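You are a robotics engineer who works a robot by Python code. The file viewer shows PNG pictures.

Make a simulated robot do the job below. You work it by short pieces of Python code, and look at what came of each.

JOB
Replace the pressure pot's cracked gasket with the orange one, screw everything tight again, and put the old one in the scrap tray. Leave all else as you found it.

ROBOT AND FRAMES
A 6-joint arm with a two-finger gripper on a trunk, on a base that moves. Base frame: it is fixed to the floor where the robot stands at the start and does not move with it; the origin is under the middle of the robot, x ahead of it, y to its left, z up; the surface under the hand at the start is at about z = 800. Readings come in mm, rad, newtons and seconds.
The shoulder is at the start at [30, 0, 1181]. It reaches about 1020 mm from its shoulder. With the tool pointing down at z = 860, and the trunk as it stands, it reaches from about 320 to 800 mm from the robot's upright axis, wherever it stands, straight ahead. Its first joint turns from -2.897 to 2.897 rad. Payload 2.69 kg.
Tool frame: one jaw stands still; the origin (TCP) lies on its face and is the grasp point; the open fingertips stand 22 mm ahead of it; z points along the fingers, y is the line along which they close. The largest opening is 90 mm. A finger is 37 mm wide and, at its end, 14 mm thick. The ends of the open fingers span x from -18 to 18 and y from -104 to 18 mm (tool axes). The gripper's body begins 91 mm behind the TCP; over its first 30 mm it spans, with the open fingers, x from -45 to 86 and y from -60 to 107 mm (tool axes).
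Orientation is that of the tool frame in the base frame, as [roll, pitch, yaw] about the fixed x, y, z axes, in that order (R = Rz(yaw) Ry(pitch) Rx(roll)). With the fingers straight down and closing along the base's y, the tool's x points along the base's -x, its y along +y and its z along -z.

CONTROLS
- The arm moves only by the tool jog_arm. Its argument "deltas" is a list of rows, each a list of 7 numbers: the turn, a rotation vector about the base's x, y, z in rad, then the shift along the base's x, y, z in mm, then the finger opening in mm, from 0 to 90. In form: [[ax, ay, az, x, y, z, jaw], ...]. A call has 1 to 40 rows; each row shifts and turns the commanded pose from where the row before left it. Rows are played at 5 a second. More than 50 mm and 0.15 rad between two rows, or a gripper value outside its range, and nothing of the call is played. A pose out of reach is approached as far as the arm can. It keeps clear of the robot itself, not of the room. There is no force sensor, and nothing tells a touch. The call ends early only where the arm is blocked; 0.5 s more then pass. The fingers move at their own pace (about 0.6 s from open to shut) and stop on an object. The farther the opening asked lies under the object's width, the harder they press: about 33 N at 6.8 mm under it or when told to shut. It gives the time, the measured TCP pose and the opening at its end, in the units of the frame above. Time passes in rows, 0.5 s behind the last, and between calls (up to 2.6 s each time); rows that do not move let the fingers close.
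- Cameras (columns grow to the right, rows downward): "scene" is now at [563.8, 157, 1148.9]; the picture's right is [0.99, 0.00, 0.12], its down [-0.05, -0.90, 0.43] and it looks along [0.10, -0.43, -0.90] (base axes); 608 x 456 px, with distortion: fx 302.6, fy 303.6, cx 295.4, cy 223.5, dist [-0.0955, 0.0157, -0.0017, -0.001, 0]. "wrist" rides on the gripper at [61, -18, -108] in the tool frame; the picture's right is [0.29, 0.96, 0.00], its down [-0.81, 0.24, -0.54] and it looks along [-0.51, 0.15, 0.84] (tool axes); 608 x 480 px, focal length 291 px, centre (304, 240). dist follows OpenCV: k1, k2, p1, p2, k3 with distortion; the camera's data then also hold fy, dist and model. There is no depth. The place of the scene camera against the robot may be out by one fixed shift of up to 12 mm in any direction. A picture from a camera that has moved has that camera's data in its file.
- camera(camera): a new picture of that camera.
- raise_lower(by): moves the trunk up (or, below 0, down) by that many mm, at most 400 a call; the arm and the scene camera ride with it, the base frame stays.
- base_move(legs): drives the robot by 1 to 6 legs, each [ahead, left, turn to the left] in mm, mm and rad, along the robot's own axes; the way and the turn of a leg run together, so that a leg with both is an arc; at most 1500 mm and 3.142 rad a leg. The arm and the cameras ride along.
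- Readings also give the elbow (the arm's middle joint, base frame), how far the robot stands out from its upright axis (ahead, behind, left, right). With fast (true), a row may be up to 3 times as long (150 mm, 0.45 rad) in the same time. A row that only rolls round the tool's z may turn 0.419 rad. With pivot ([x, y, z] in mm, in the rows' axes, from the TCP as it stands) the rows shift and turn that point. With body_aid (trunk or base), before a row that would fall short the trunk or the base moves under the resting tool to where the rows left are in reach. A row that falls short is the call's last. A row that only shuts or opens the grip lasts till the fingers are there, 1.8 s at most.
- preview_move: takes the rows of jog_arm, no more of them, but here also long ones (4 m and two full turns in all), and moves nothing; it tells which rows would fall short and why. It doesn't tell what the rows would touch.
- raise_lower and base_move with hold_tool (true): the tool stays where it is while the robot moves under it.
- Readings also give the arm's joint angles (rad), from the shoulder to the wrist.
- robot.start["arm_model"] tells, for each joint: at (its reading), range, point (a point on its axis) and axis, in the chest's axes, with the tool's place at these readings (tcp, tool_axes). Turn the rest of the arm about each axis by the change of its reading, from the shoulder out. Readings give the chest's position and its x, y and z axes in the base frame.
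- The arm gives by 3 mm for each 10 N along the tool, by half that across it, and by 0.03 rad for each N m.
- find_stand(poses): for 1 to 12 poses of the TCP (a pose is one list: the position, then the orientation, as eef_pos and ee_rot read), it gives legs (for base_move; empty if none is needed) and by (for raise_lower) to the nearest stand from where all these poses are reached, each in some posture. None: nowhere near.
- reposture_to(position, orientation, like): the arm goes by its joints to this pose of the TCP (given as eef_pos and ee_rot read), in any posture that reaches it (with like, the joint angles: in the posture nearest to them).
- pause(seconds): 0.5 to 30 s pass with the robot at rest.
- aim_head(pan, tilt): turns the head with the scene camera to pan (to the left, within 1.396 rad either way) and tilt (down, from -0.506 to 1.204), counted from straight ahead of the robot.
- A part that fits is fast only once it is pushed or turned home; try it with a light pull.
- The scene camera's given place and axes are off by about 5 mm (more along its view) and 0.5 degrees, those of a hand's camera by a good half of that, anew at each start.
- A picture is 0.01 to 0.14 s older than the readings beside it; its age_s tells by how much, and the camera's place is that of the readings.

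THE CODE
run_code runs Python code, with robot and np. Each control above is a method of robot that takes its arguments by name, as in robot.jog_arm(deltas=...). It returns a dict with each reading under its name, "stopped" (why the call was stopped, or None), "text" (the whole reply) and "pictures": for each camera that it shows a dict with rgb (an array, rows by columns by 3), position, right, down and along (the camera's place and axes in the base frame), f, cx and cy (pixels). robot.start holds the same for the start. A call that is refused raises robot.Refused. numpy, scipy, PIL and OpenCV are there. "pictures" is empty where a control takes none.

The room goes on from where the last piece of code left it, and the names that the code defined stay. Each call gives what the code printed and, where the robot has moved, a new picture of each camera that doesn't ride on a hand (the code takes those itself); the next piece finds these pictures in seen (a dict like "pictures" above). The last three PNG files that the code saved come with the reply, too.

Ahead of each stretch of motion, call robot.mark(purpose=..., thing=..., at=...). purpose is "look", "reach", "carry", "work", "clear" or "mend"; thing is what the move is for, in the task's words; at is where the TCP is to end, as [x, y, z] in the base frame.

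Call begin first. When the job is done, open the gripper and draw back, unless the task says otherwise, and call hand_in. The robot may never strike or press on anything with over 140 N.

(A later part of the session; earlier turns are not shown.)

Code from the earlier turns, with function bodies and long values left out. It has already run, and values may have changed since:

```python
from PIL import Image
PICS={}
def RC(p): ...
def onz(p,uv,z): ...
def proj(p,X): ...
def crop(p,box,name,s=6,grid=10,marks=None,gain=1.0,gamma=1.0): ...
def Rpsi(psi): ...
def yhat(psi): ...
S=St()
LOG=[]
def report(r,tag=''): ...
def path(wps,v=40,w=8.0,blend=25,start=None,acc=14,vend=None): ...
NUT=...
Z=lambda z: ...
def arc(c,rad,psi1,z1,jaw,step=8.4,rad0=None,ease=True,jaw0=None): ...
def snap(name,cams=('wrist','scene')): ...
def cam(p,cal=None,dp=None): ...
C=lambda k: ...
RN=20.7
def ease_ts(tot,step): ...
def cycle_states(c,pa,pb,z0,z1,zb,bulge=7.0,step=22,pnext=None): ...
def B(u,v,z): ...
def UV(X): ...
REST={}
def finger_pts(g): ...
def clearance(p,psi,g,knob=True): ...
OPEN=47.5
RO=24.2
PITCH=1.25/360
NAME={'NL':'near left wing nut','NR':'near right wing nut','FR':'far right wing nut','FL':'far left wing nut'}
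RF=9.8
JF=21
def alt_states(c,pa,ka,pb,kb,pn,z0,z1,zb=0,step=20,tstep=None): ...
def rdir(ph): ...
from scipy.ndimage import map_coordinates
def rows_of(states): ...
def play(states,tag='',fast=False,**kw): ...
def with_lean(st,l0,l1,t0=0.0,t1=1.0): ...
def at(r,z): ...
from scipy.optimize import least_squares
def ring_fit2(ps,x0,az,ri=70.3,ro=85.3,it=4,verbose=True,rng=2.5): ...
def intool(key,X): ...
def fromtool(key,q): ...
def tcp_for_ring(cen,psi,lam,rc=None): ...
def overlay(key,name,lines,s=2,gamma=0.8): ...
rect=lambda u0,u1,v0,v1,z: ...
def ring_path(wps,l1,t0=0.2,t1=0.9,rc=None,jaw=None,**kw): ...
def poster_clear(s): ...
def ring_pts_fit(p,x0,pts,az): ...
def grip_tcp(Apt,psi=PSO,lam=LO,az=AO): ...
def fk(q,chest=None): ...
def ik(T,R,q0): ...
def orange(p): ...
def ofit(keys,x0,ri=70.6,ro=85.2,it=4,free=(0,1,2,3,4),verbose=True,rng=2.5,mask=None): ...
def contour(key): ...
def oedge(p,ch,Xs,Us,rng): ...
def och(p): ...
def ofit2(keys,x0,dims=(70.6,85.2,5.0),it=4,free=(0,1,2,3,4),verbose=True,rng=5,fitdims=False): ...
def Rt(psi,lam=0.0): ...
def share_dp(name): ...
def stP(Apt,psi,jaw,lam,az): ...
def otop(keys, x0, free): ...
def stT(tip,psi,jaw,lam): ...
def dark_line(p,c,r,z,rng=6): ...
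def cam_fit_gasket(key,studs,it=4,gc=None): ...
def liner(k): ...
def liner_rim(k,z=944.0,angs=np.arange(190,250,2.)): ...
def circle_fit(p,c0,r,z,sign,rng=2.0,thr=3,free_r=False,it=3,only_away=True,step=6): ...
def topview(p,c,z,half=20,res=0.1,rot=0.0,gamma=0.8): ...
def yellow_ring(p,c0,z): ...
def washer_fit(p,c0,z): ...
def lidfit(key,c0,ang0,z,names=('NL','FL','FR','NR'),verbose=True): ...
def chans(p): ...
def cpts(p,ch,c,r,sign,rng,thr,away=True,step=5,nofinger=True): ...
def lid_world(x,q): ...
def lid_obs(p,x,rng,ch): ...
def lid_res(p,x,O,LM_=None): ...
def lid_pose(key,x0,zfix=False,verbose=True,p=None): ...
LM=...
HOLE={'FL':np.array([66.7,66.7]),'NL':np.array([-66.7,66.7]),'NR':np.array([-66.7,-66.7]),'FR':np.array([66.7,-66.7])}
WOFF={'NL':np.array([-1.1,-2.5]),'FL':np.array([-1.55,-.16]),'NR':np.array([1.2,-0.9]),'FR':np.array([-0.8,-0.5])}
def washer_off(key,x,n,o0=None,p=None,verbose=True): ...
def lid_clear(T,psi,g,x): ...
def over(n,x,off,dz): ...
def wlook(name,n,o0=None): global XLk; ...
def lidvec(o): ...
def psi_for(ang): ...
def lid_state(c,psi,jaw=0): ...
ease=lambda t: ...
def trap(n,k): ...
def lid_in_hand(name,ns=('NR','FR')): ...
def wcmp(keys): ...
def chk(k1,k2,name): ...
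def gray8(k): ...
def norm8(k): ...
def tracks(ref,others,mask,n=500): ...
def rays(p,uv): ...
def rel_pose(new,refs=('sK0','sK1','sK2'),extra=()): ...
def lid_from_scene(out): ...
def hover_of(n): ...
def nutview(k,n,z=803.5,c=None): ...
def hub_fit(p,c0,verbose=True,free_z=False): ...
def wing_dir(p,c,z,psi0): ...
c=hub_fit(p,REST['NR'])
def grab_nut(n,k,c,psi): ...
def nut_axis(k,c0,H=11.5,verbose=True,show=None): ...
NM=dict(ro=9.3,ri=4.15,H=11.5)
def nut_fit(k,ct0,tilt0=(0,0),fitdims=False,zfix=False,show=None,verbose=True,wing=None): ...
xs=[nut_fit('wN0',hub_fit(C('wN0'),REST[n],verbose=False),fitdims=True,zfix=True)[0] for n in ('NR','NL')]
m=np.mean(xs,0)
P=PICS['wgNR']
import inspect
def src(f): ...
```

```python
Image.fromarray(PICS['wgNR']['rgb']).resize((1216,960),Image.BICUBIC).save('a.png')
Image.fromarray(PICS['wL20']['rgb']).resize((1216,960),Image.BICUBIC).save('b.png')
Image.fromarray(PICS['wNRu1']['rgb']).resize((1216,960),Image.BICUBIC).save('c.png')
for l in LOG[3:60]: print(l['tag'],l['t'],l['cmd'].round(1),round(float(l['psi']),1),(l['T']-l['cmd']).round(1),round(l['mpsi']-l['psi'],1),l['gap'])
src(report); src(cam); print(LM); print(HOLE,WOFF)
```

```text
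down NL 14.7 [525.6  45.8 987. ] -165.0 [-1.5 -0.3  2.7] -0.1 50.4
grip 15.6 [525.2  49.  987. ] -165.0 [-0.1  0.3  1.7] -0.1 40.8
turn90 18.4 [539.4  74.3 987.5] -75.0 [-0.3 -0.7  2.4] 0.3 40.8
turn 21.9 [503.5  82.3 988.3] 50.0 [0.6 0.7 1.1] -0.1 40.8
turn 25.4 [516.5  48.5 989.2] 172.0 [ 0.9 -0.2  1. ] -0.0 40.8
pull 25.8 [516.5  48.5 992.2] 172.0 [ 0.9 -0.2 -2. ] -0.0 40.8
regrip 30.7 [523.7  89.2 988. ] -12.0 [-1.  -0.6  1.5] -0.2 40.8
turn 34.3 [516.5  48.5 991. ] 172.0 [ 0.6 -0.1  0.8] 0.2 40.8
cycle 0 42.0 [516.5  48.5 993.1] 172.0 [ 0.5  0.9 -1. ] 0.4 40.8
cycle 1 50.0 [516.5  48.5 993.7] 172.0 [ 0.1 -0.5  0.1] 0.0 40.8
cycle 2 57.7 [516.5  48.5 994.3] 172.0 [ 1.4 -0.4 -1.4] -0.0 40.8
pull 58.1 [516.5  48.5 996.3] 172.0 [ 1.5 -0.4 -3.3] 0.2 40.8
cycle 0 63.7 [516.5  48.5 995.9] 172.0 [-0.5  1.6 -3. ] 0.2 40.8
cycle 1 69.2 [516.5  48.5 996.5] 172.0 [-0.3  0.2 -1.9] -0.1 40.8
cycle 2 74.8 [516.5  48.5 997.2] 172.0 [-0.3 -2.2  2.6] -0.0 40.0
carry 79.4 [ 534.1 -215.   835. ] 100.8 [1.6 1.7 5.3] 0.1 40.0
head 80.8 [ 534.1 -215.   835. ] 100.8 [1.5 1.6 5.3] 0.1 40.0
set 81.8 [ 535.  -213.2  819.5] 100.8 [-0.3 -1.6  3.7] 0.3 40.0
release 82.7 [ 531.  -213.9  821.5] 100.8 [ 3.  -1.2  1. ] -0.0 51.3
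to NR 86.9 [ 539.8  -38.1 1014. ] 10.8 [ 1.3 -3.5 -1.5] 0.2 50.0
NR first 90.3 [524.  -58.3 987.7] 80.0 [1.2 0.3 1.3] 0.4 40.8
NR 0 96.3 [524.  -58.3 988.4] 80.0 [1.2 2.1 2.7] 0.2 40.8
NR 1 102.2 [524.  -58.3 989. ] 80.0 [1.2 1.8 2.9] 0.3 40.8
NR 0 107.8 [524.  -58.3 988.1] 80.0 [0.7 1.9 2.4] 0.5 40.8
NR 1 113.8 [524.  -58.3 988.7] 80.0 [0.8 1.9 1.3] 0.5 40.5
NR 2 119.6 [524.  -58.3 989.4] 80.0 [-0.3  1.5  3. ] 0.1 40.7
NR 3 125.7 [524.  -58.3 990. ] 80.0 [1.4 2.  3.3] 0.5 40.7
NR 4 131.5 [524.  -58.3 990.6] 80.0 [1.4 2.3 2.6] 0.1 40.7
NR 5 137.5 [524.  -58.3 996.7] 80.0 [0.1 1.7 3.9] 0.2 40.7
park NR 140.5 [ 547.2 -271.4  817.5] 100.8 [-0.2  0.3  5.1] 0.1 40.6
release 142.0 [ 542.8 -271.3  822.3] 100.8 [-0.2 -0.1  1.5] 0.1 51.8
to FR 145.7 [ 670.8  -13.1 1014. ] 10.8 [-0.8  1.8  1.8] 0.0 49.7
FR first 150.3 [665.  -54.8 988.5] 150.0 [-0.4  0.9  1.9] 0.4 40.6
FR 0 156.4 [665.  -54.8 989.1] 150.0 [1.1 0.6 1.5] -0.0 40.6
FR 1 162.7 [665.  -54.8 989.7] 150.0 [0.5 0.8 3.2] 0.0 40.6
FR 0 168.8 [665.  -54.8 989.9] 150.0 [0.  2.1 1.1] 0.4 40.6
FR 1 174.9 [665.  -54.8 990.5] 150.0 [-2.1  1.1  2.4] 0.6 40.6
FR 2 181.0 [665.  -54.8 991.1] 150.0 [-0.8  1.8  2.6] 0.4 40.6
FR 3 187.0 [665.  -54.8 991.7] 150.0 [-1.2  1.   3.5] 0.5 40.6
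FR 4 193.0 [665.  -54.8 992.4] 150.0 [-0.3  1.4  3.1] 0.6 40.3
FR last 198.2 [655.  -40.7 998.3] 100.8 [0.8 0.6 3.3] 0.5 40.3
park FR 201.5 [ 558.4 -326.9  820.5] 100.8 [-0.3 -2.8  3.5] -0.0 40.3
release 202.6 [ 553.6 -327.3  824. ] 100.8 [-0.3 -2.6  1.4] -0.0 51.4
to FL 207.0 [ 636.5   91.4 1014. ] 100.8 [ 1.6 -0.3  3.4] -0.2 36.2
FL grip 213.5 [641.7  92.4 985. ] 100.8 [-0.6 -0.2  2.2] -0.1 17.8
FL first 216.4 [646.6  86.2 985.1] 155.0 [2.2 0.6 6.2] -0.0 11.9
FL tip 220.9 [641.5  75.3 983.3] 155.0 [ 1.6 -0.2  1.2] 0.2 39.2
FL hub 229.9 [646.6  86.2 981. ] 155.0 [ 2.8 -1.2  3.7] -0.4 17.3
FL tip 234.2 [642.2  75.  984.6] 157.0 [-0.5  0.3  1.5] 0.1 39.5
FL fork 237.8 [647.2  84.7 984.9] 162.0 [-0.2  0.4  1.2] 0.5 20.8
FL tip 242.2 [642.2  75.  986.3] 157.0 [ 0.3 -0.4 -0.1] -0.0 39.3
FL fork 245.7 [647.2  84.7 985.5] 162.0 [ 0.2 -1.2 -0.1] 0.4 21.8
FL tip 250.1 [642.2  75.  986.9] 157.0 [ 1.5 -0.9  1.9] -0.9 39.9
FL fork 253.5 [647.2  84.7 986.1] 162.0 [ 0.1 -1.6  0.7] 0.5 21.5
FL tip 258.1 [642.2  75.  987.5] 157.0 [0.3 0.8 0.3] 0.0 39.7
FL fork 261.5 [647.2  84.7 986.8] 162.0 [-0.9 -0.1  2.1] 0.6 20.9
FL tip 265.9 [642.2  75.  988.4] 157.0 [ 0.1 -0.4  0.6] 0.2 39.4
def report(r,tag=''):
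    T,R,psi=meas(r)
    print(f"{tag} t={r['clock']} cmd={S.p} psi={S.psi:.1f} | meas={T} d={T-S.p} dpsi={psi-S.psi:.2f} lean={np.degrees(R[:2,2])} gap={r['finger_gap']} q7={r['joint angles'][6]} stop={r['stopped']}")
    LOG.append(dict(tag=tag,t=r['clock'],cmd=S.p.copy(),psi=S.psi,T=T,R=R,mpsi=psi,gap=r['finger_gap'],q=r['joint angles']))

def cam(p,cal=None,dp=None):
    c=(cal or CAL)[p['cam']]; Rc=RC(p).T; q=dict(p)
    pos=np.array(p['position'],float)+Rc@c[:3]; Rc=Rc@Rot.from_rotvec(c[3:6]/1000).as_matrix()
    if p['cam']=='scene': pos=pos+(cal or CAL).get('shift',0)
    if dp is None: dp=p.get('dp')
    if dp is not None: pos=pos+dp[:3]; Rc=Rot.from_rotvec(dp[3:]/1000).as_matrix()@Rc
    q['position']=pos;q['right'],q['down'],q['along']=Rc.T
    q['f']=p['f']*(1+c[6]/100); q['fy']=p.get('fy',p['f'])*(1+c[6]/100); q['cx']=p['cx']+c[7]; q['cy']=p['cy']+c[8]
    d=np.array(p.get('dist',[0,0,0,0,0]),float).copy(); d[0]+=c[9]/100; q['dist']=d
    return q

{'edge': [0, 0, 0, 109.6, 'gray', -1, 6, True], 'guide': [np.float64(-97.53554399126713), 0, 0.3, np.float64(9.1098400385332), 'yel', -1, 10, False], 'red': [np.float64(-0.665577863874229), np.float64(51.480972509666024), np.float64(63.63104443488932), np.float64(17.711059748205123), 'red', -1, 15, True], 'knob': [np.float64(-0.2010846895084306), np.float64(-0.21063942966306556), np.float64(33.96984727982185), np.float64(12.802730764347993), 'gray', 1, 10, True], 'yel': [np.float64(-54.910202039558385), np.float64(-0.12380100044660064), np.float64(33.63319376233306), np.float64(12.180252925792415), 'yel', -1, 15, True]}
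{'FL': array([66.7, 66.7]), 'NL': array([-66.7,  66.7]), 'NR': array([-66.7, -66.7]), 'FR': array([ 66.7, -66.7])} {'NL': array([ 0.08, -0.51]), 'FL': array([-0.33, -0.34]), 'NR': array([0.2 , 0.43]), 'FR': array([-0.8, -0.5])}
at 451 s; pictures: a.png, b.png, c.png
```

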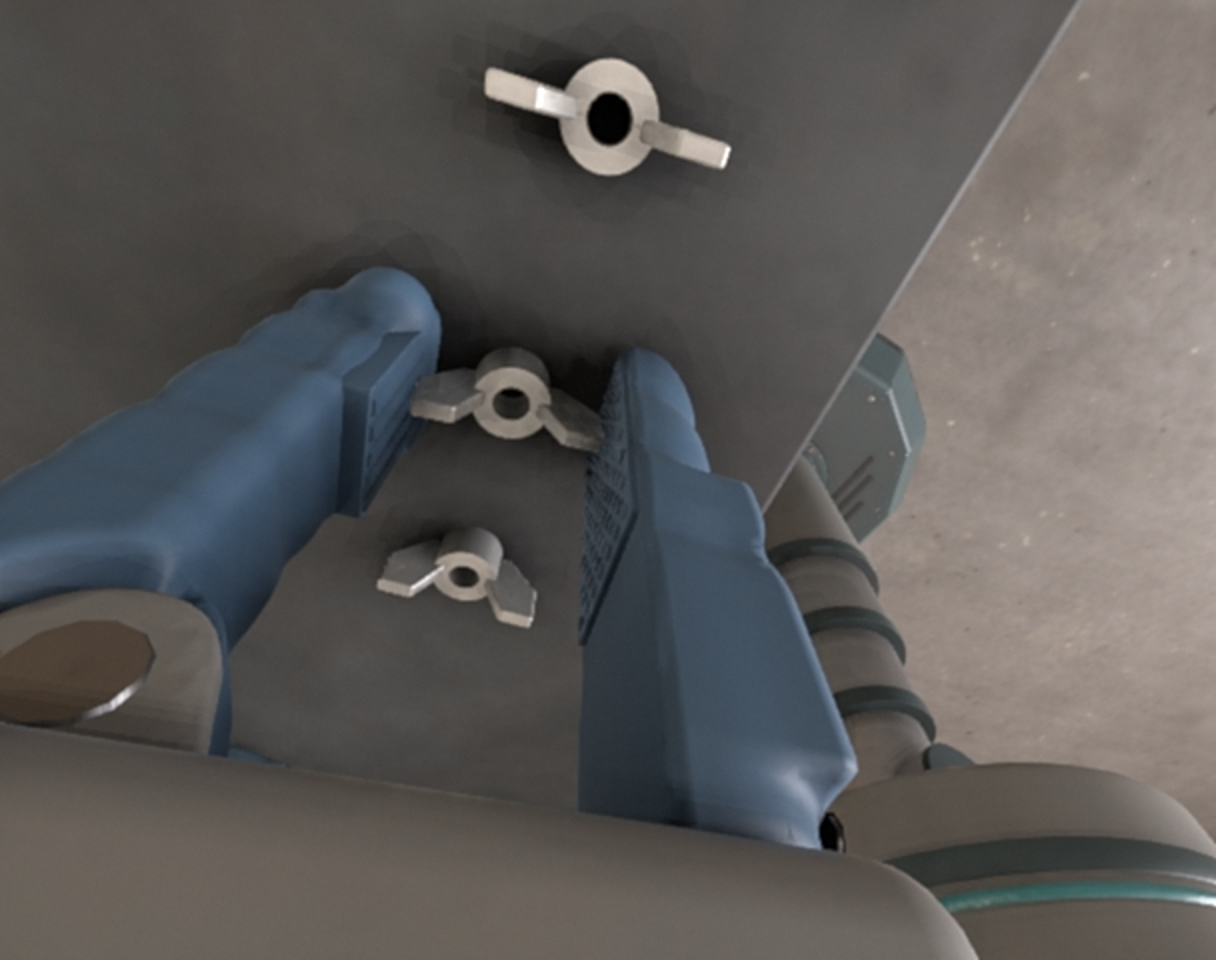

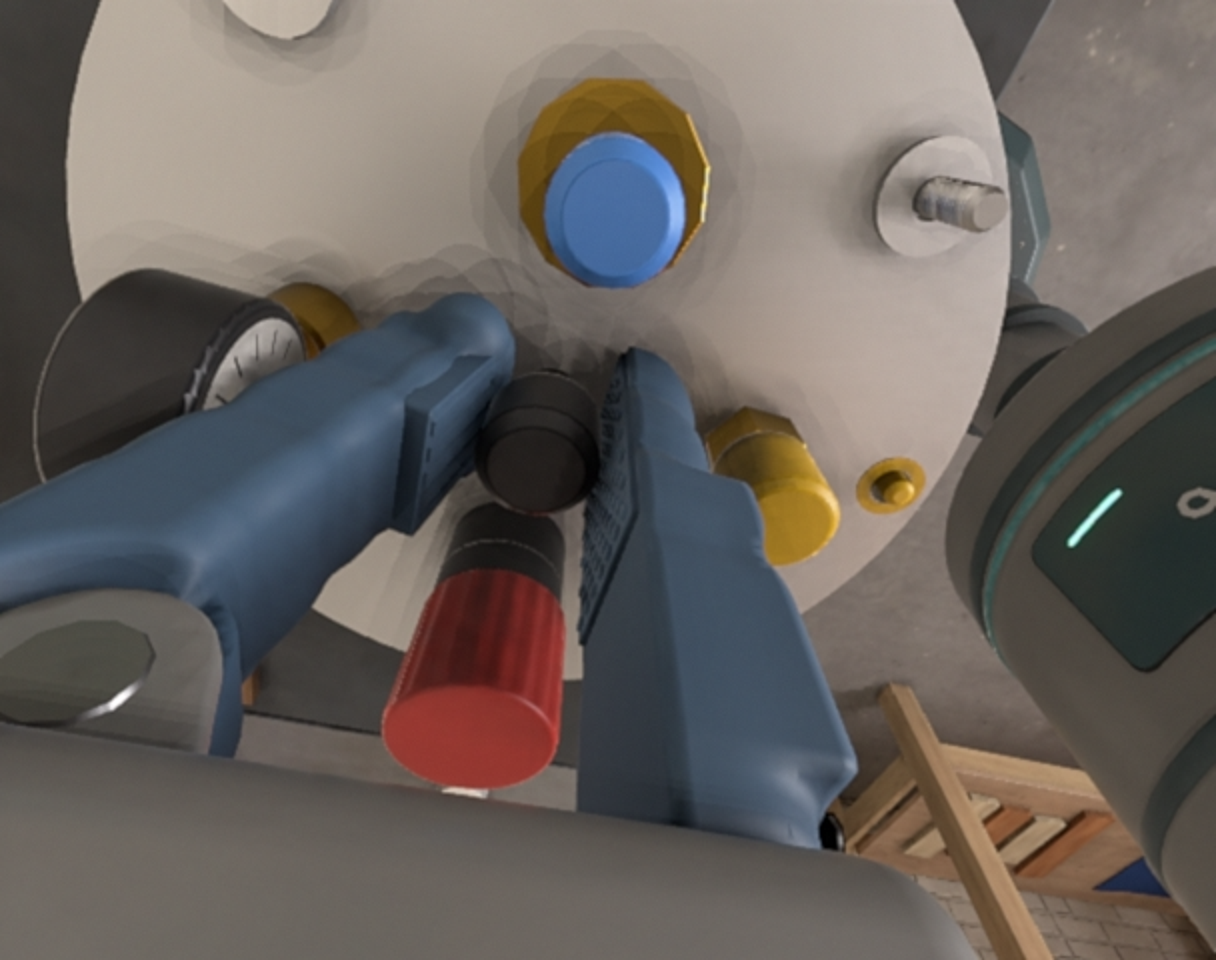

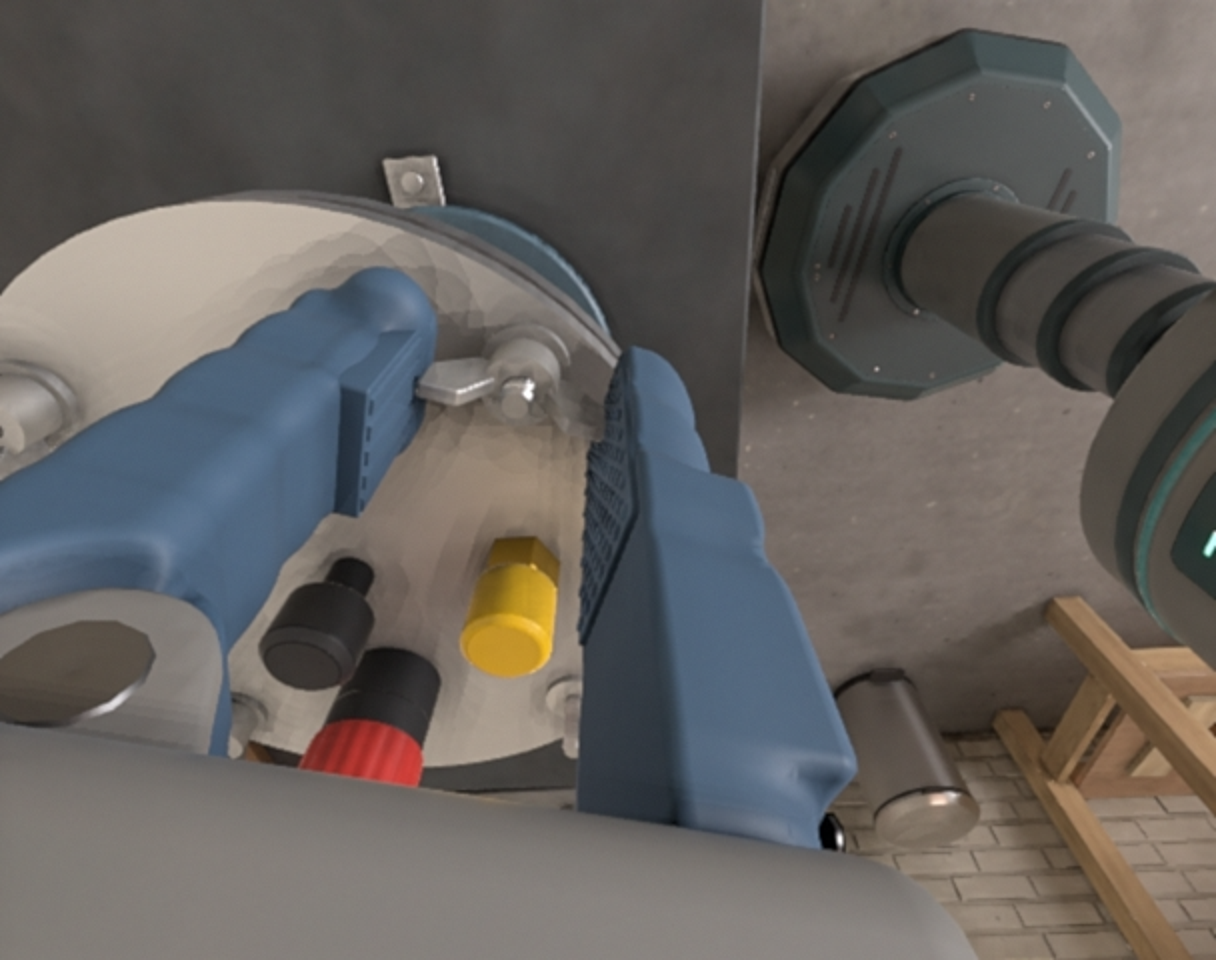

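```python
def clear2(p,psi,g,lam=0.0):
    Q=UV(np.array(p)+finger_pts(g)@Rt(psi,lam).T); d={}
    def cyl(u,v,r,zt):
        a=np.hypot(Q[:,0]-u,Q[:,1]-v)-r; b=Q[:,2]-zt; return np.where((a>0)&(b>0),np.hypot(a,b),np.maximum(a,b)).min()
    d['red']=cyl(0,52,17.7,1020);d['yel']=cyl(-55,0,14,991.5);d['gland']=cyl(0,-52.4,15.5,988);d['blue']=cyl(0,-52.4,9,1017.5);d['stem']=cyl(58,0,10,985);d['knob']=cyl(0,0,13,994)
    a=np.hypot(Q[:,1],Q[:,2]-1001.6)-22;b=abs(Q[:,0]-58)-9.2; d['gauge']=np.where((a>0)&(b>0),np.hypot(a,b),np.maximum(a,b)).min()
    k=min(d,key=d.get); return round(float(d[k]),1),k
def stN(P,psi,jaw,lam,q):
    """state that puts the tool-frame point q at P"""
    return (np.array(P,float)-Rt(psi,lam)@np.array(q,float),psi,jaw,lam)
def cur_pt(q): return S.p+Rt(S.psi,S.lam)@np.array(q,float)
def npath(wps,q,l1,t0=0.0,t1=1.0,**kw):
    st=with_lean(path(wps,start=(cur_pt(q),S.psi,S.jaw),**kw),S.lam,l1,t0,t1)
    return [stN(s[0],s[1],s[2],s[3],q) for s in st]
NB=np.array([-0.2,-22.5,27.7])
p0=cur_pt(NB); print(p0,UV(p0))
st=npath([(p0+Z(45),104.4,32,25),(B(-76,-150,1018),88,32),(NUT['NR']+Z(1012),80,32,22)],NB,6.8,0.15,0.9,v=42,blend=45)
for s in st: print(s[0].round(1),round(s[1],1),round(s[3],1),UV(s[0]+Rt(s[1],s[3])@NB).round(0),clear2(s[0],s[1],40,s[3]))
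print(robot.preview_move(deltas=rows_of(st))['text'][:400])
for z in (982,970,963): 
    s=stN(NUT['NR']+Z(z),80,32,6.8,NB); print(s[0],clear2(s[0],80,40,6.8))
```

```text
[ 570.49 -266.4   794.78] [ -79.61 -272.39  794.78]
[ 548.7 -272.2  834. ] 104.4 0.0 [ -80. -272.  806.] (190.6, 'gland')
[ 548.6 -271.2  857.3] 104.3 0.0 [ -80. -271.  830.] (189.7, 'gland')
[ 546.5 -257.4  888.3] 102.5 0.3 [ -79. -258.  860.] (177.6, 'gland')
[ 543.  -234.   921.3] 99.5 1.0 [ -79. -236.  893.] (157.2, 'gland')
[ 539.7 -210.6  954.3] 96.5 2.0 [ -78. -213.  926.] (137.3, 'gland')
[ 536.6 -187.3  987.4] 93.5 3.1 [ -77. -191.  959.] (117.4, 'gland')
[ 533.5 -163.8 1020. ] 90.4 4.2 [ -76. -168.  991.] (98.4, 'gland')
[ 530.8 -136.4 1039.9] 87.4 5.2 [ -75. -142. 1010.] (78.8, 'gland')
[ 529.  -110.6 1045.2] 84.8 6.1 [ -72. -117. 1015.] (59.1, 'blue')
[ 527.7  -88.9 1044.2] 82.8 6.6 [ -70.  -96. 1014.] (41.3, 'blue')
[ 526.3  -68.6 1042.9] 80.9 6.8 [ -68.  -76. 1013.] (26.5, 'blue')
[ 525.6  -58.8 1042.2] 80.0 6.8 [ -67.  -67. 1012.] (20.9, 'blue')
every row is in reach
[ 525.59  -58.79 1012.17] (14.5, 'gland')
[ 525.59  -58.79 1000.17] (12.0, 'gland')
[525.59 -58.79 993.17] (11.5, 'gland')
at 451 s; pictures: scene
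```

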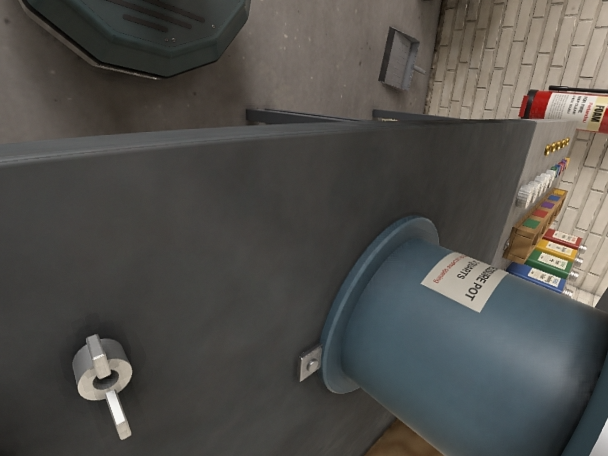

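```python
robot.mark(purpose='carry',thing=NAME['NR'],at=[float(v) for v in stN(NUT['NR']+Z(963),80,32,6.8,NB)[0]])
play(st,'carry NR'); snap('A0',('wrist',))
Image.fromarray(PICS['wA0']['rgb']).resize((1216,960),Image.BICUBIC).save('a.png')
x,O=lid_pose('wA0',np.r_[B(0.3,0.9,956.5),0.15])
xn,a,b=nut_fit('wA0',fromtool('wA0',[-0.1,-21.1,15.6]),show='b.png')
```

```text
carry NR t=453.8 cmd=[ 525.59  -58.79 1042.17] psi=80.0 | meas=[ 525.   -57.6 1042.5] d=[-0.59  1.19  0.33] dpsi=0.32 lean=[-6.66  1.25] gap=39.9 q7=-1.494 stop=None
  snap A0 T [ 526.48  -57.78 1040.95] d [ 0.9   1.01 -1.22] lean [-6.51  1.5 ]
wA0 [ -0.2    1.01 957.37] 0.17 [('edge', 57, 0.08), ('red', 33, 0.13), ('knob', 22, 0.37), ('yel', 33, 0.11)]
   wA0 top [ -0.24 -20.97  15.93] bottom [ -0.62 -22.44  28.02] tilt [-1.8 -6.9] [ 9.25  4.11 12.18] [(37, 0.29), (72, 0.18), (23, 0.07), (15, 0.05)]
at 454 s; pictures: scene, a.png, b.png
```

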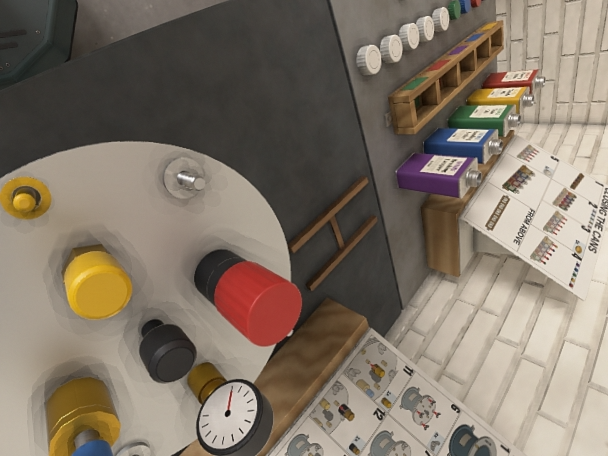

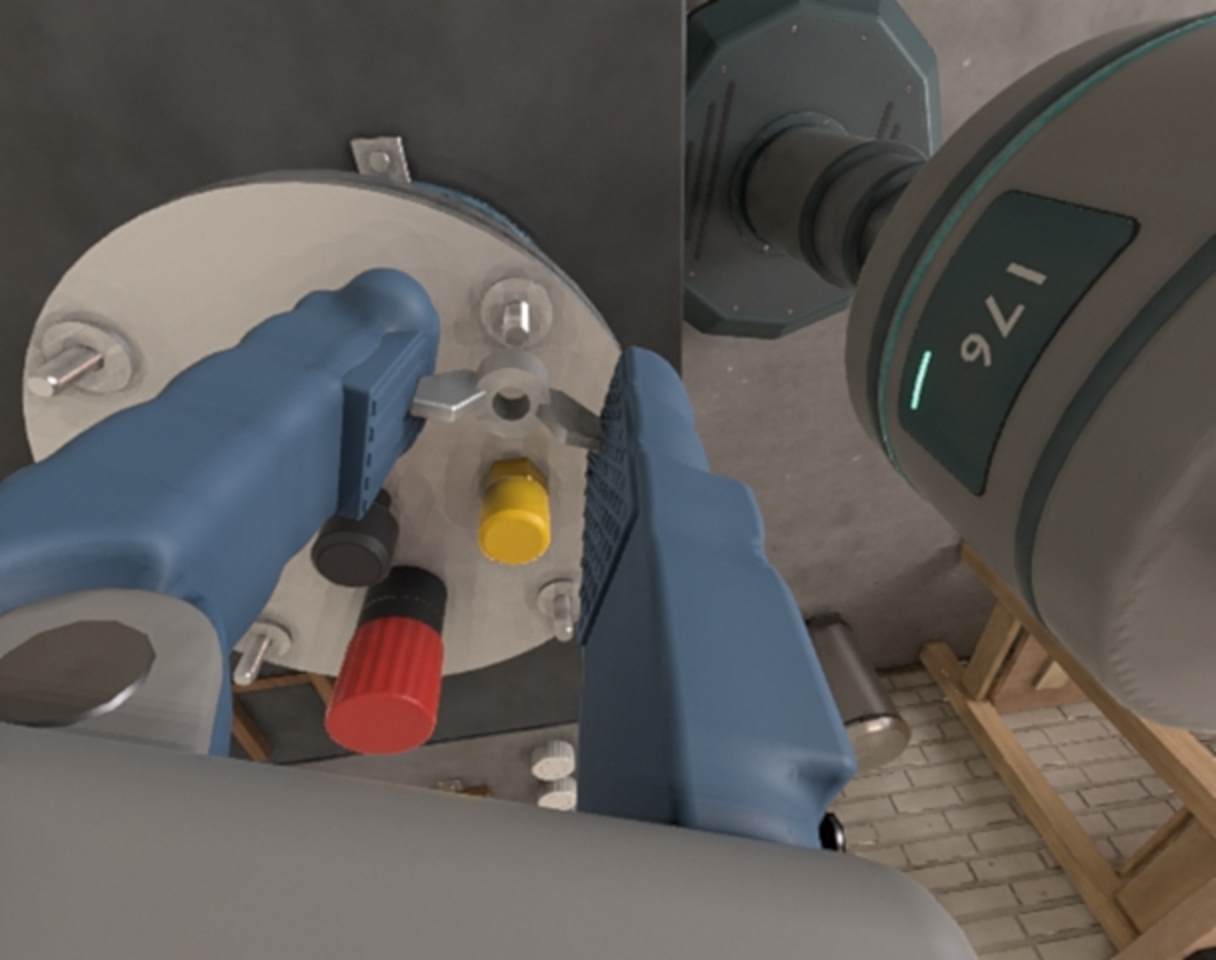

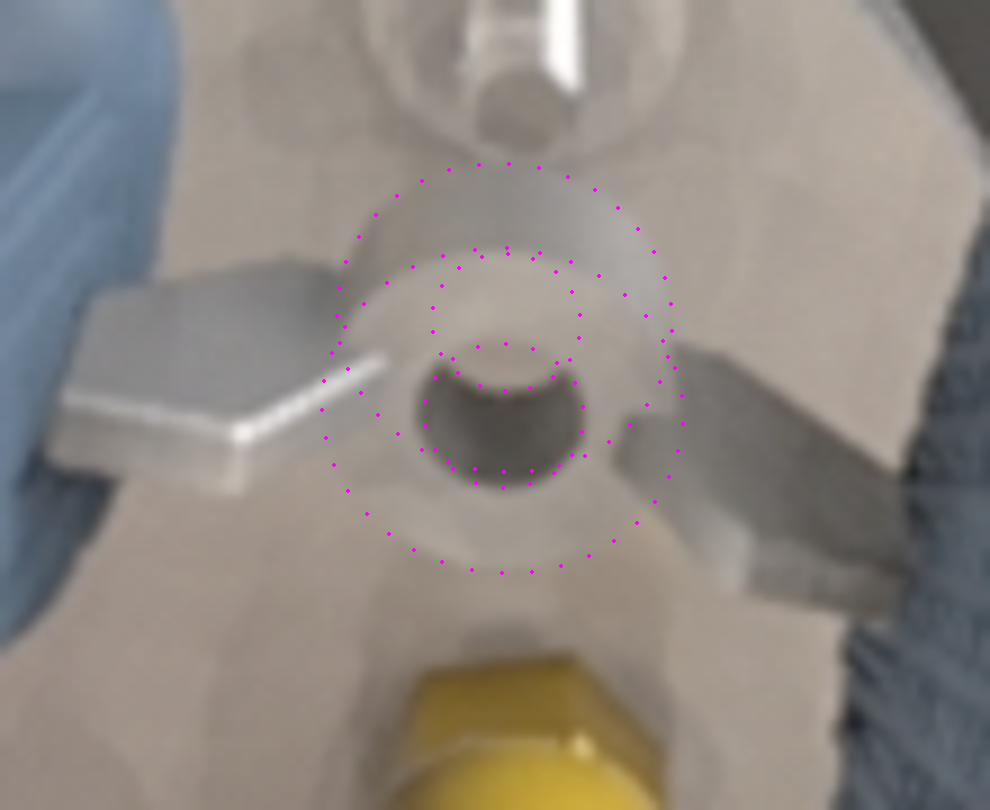

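```python
p=C('wA0')
def stud_of(x,n): # stud tip in this picture's frame from the lid pose
    dl=x[:3]-B(0.3,0.9,956.5); return NUT[n]+Z(979.5)+dl
tip=stud_of(x,'NR'); uv=proj(p,tip); print(tip,uv)
U=np.array([rdir(a) for a in np.arange(0,360,15.)])
crop(p,(uv[0]-30,uv[1]-35,uv[0]+30,uv[1]+20),'a.png',s=16,grid=5,marks=proj(p,np.r_[tip+U*3,tip+U*4-Z(21.3),[tip]]),gamma=1.3,gain=1.1)
nb=fromtool('wA0',b); print('nut bottom',nb,'from NB',fromtool('wA0',NB),'nut axis',xn[3:5])
```

```text
[543.88 -61.88 980.37] [259.37 166.78]
nut bottom [ 545.37  -60.25 1010.51] from NB [ 545.39  -60.68 1010.82] nut axis [-0.01 -0.04]
at 454 s; pictures: a.png
```

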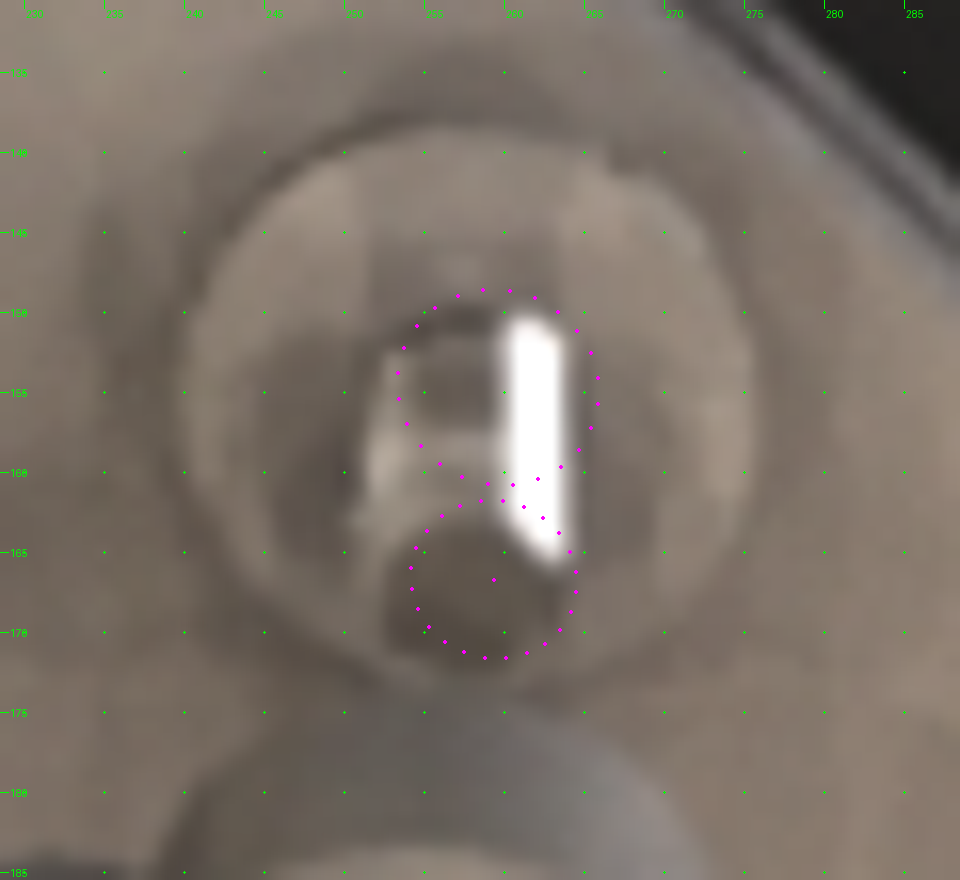

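```python
def to_lid(x,X):
    d=np.array(X)-x[:3]; return np.array([d@rdir(x[3]),d@rdir(x[3]+90),d[2]])
tipm=onz(p,[257.6,168.0],x[2]+23.0); print(tipm,to_lid(x,tipm),to_lid(x,tip))
STUD={'NR':to_lid(x,tipm)}
# the other visible tips
for n,uv_ in (('FR',[19.5,192.0]),('FL',[121,339]),('NL',[281,316])):
    print(n,proj(p,lid_world(x,np.r_[HOLE[n],23])),to_lid(x,onz(p,uv_,x[2]+23)))
NB=(NB+b)/2; nb=fromtool('wA0',NB); err=tipm-nb; print(err, 'meas-cmd',PICS['wA0']['T']-S.p)
```

```text
[544.86 -61.04 980.37] [-66.11 -66.69  23.  ] [-67.24 -67.33  23.  ]
FR [ 21.07 193.73] [ 66.88 -67.78  23.  ]
FL [122.59 340.08] [67.29 65.15 23.  ]
NL [283.34 317.96] [-65.05  63.89  23.  ]
[ -0.52  -0.57 -30.3 ] meas-cmd [ 0.9   1.01 -1.22]
at 454 s; pictures: none, as the robot has not moved
```

```python
q=cur_pt(NB)
st=npath([(q+[-0.1,-0.1,-28.0],80,32)],NB,6.8,v=14,acc=8)
play(st,'lower'); snap('A1',('wrist',))
def align(k,n,show=True):
    x,O=lid_pose(k,np.r_[B(0.3,0.9,956.5),0.15]); p=C(k)
    tip=lid_world(x,STUD[n]); nb=fromtool(k,NB); e=tip-nb; print('  stud - nut bottom',e.round(2),'nut bottom height (lid 956.5 frame)',round(nb[2]-x[2]+956.5,2))
    if show:
        uv=proj(p,nb); U=np.array([rdir(a) for a in np.arange(0,360,15.)])
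        crop(p,(uv[0]-60,uv[1]-50,uv[0]+60,uv[1]+50),'a.png',s=9,grid=0,marks=proj(p,np.r_[tip+U*3,tip+U*11.5-Z(20.8)]),gamma=0.9)
    return e,x
e,x=align('wA1','NR')
xn,a,b=nut_fit('wA1',fromtool('wA1',[-0.1,-21.1,15.6]))
```

```text
lower t=454.9 cmd=[ 525.49  -58.89 1014.17] psi=80.0 | meas=[ 525.1  -57.3 1013.5] d=[-0.39  1.59 -0.67] dpsi=0.32 lean=[-6.66  1.25] gap=39.9 q7=-1.496 stop=None
  snap A1 T [ 526.32  -57.18 1014.35] d [0.83 1.71 0.18] lean [-6.57  1.39]
wA1 [ -0.53   1.14 957.99] -0.21 [('edge', 37, 0.1), ('knob', 20, 0.43), ('yel', 33, 0.1)]
  stud - nut bottom [-1.18 -0.73 -3.06] nut bottom height (lid 956.5 frame) 982.56
   wA1 top [ -0.21 -20.94  15.91] bottom [ -0.56 -22.46  27.99] tilt [-1.7 -7.2] [ 9.25  4.11 12.18] [(39, 0.23), (72, 0.16), (27, 0.05), (15, 0.05)]
at 455 s; pictures: scene, a.png
```

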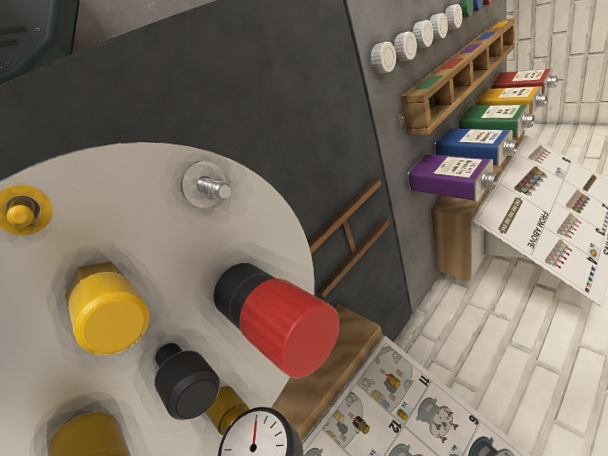

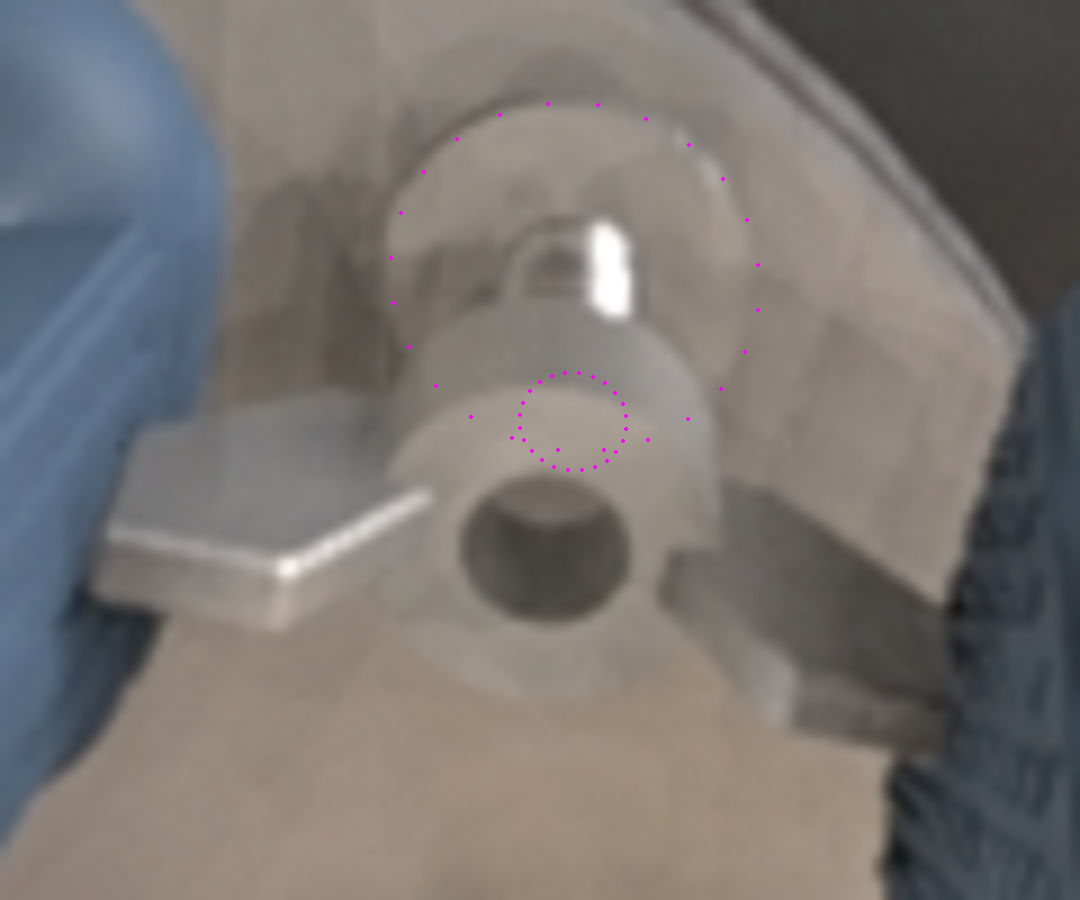

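```python
q=cur_pt(NB); d=np.array([-1.2,-1.0,0])
st=[stN(q+d*0.8-Z(0.3),80,32,6.8,NB),stN(q+d-Z(1.2),80,32,6.8,NB),stN(q+d-Z(3),80,32,6.8,NB),stN(q+d-Z(5.2),80,32,6.8,NB),stN(q+d-Z(7.5),80,32,6.8,NB)]
play(st,'onto stud'); snap('A2',('wrist',))
e,x=align('wA2','NR')
xn,a,b=nut_fit('wA2',fromtool('wA2',[-0.1,-21.1,15.6]))
```

```text
onto stud t=456.7 cmd=[ 524.29  -59.89 1006.67] psi=80.0 | meas=[ 524.7  -58.2 1007. ] d=[0.41 1.69 0.33] dpsi=0.51 lean=[-6.64  1.4 ] gap=39.9 q7=-1.503 stop=None
  snap A2 T [ 524.66  -59.32 1007.44] d [0.37 0.57 0.77] lean [-6.51  1.38]
wA2 [ -2.13   0.14 957.42] -0.33 [('edge', 34, 0.11), ('knob', 18, 0.4), ('yel', 33, 0.11)]
  stud - nut bottom [-1.11  0.19  3.25] nut bottom height (lid 956.5 frame) 976.25
   wA2 top [ -0.26 -20.94  15.94] bottom [ -0.46 -22.46  28.03] tilt [-1.  -7.1] [ 9.25  4.11 12.18] [(39, 0.22), (72, 0.11), (28, 0.06), (15, 0.05)]
at 457 s; pictures: scene, a.png
```

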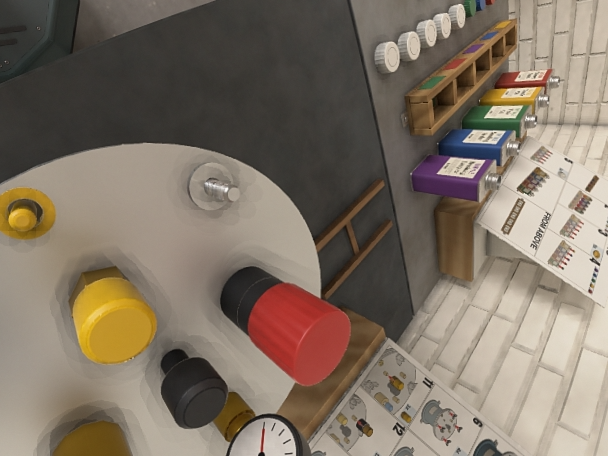

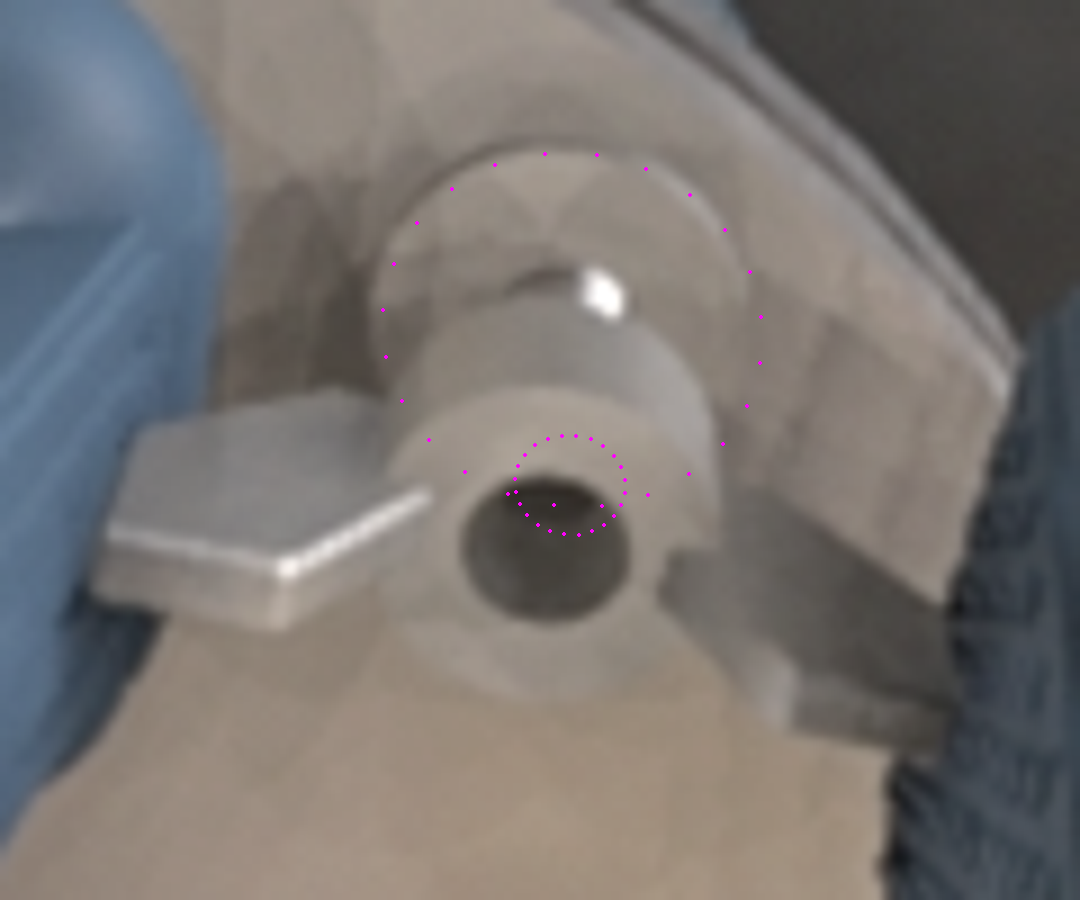

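```python
q=cur_pt(NB); print(q, NUT['NR'])
c=NUT['NR'].copy()
qa=q+[-0.4,0.1,0]
st=[stN(np.r_[qa[:2],z],80,32,6.8,NB) for z in (974.5,971,967.5,964.5,962.5,961.7)]
for t in ease_ts(180,16):
    a=80-180*t; w=min(1,2.5*t); st.append(stN(np.r_[qa[:2]*(1-w)+c[:2]*w,961.7-0.6*t],a,32,6.8,NB))
print([clear2(s[0],s[1],40,s[3]) for s in st])
print(robot.preview_move(deltas=rows_of(st))['text'][:300])
```

```text
[543.08 -62.78 976.34] [544.39 -61.9    0.  ]
[(14.4, 'gland'), (13.9, 'gland'), (13.6, 'gland'), (13.5, 'gland'), (13.4, 'gland'), (13.4, 'gland'), (16.8, 'gland'), (26.2, 'gland'), (19.9, 'yel'), (16.6, 'yel'), (17.8, 'yel'), (19.2, 'yel'), (16.3, 'yel'), (16.9, 'gland'), (15.4, 'gland'), (18.1, 'gland'), (17.2, 'gland'), (15.0, 'gland'), (15.9, 'gland')]
every row is in reach
at 457 s; pictures: scene
```

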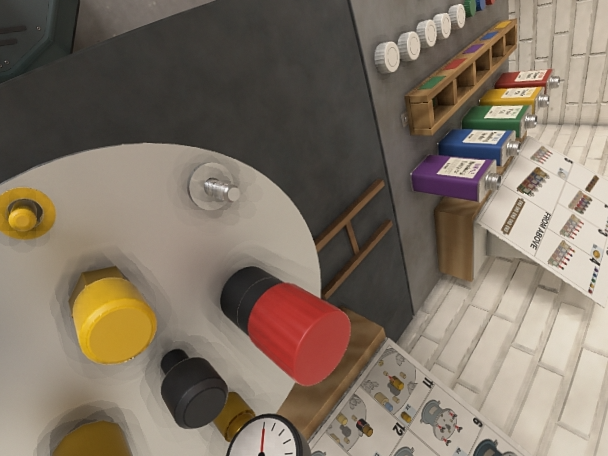

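```python
robot.mark(purpose='work',thing=NAME['NR'],at=[float(v) for v in st[-1][0]])
play(st,'NR first',fast=True); snap('A3',('wrist',))
Image.fromarray(PICS['wA3']['rgb']).resize((1216,960),Image.BICUBIC).save('b.png')
p=C('wA3'); uv=proj(p,fromtool('wA3',NB)); crop(p,(uv[0]-60,uv[1]-50,uv[0]+60,uv[1]+50),'a.png',s=9,grid=0,gamma=0.9)
print('nut bottom if unshifted',fromtool('wA3',NB))
```

```text
NR first t=461.1 cmd=[563.19 -64.8  991.42] psi=-100.0 | meas=[563.7 -64.  993.5] d=[0.51 0.8  2.08] dpsi=0.05 lean=[ 6.44 -1.19] gap=39.9 q7=1.707 stop=None
  snap A3 T [564.09 -63.92 991.5 ] d [0.9  0.88 0.08] lean [ 6.4  -1.06]
nut bottom if unshifted [545.14 -60.98 961.28]
at 461 s; pictures: scene, b.png, a.png
```

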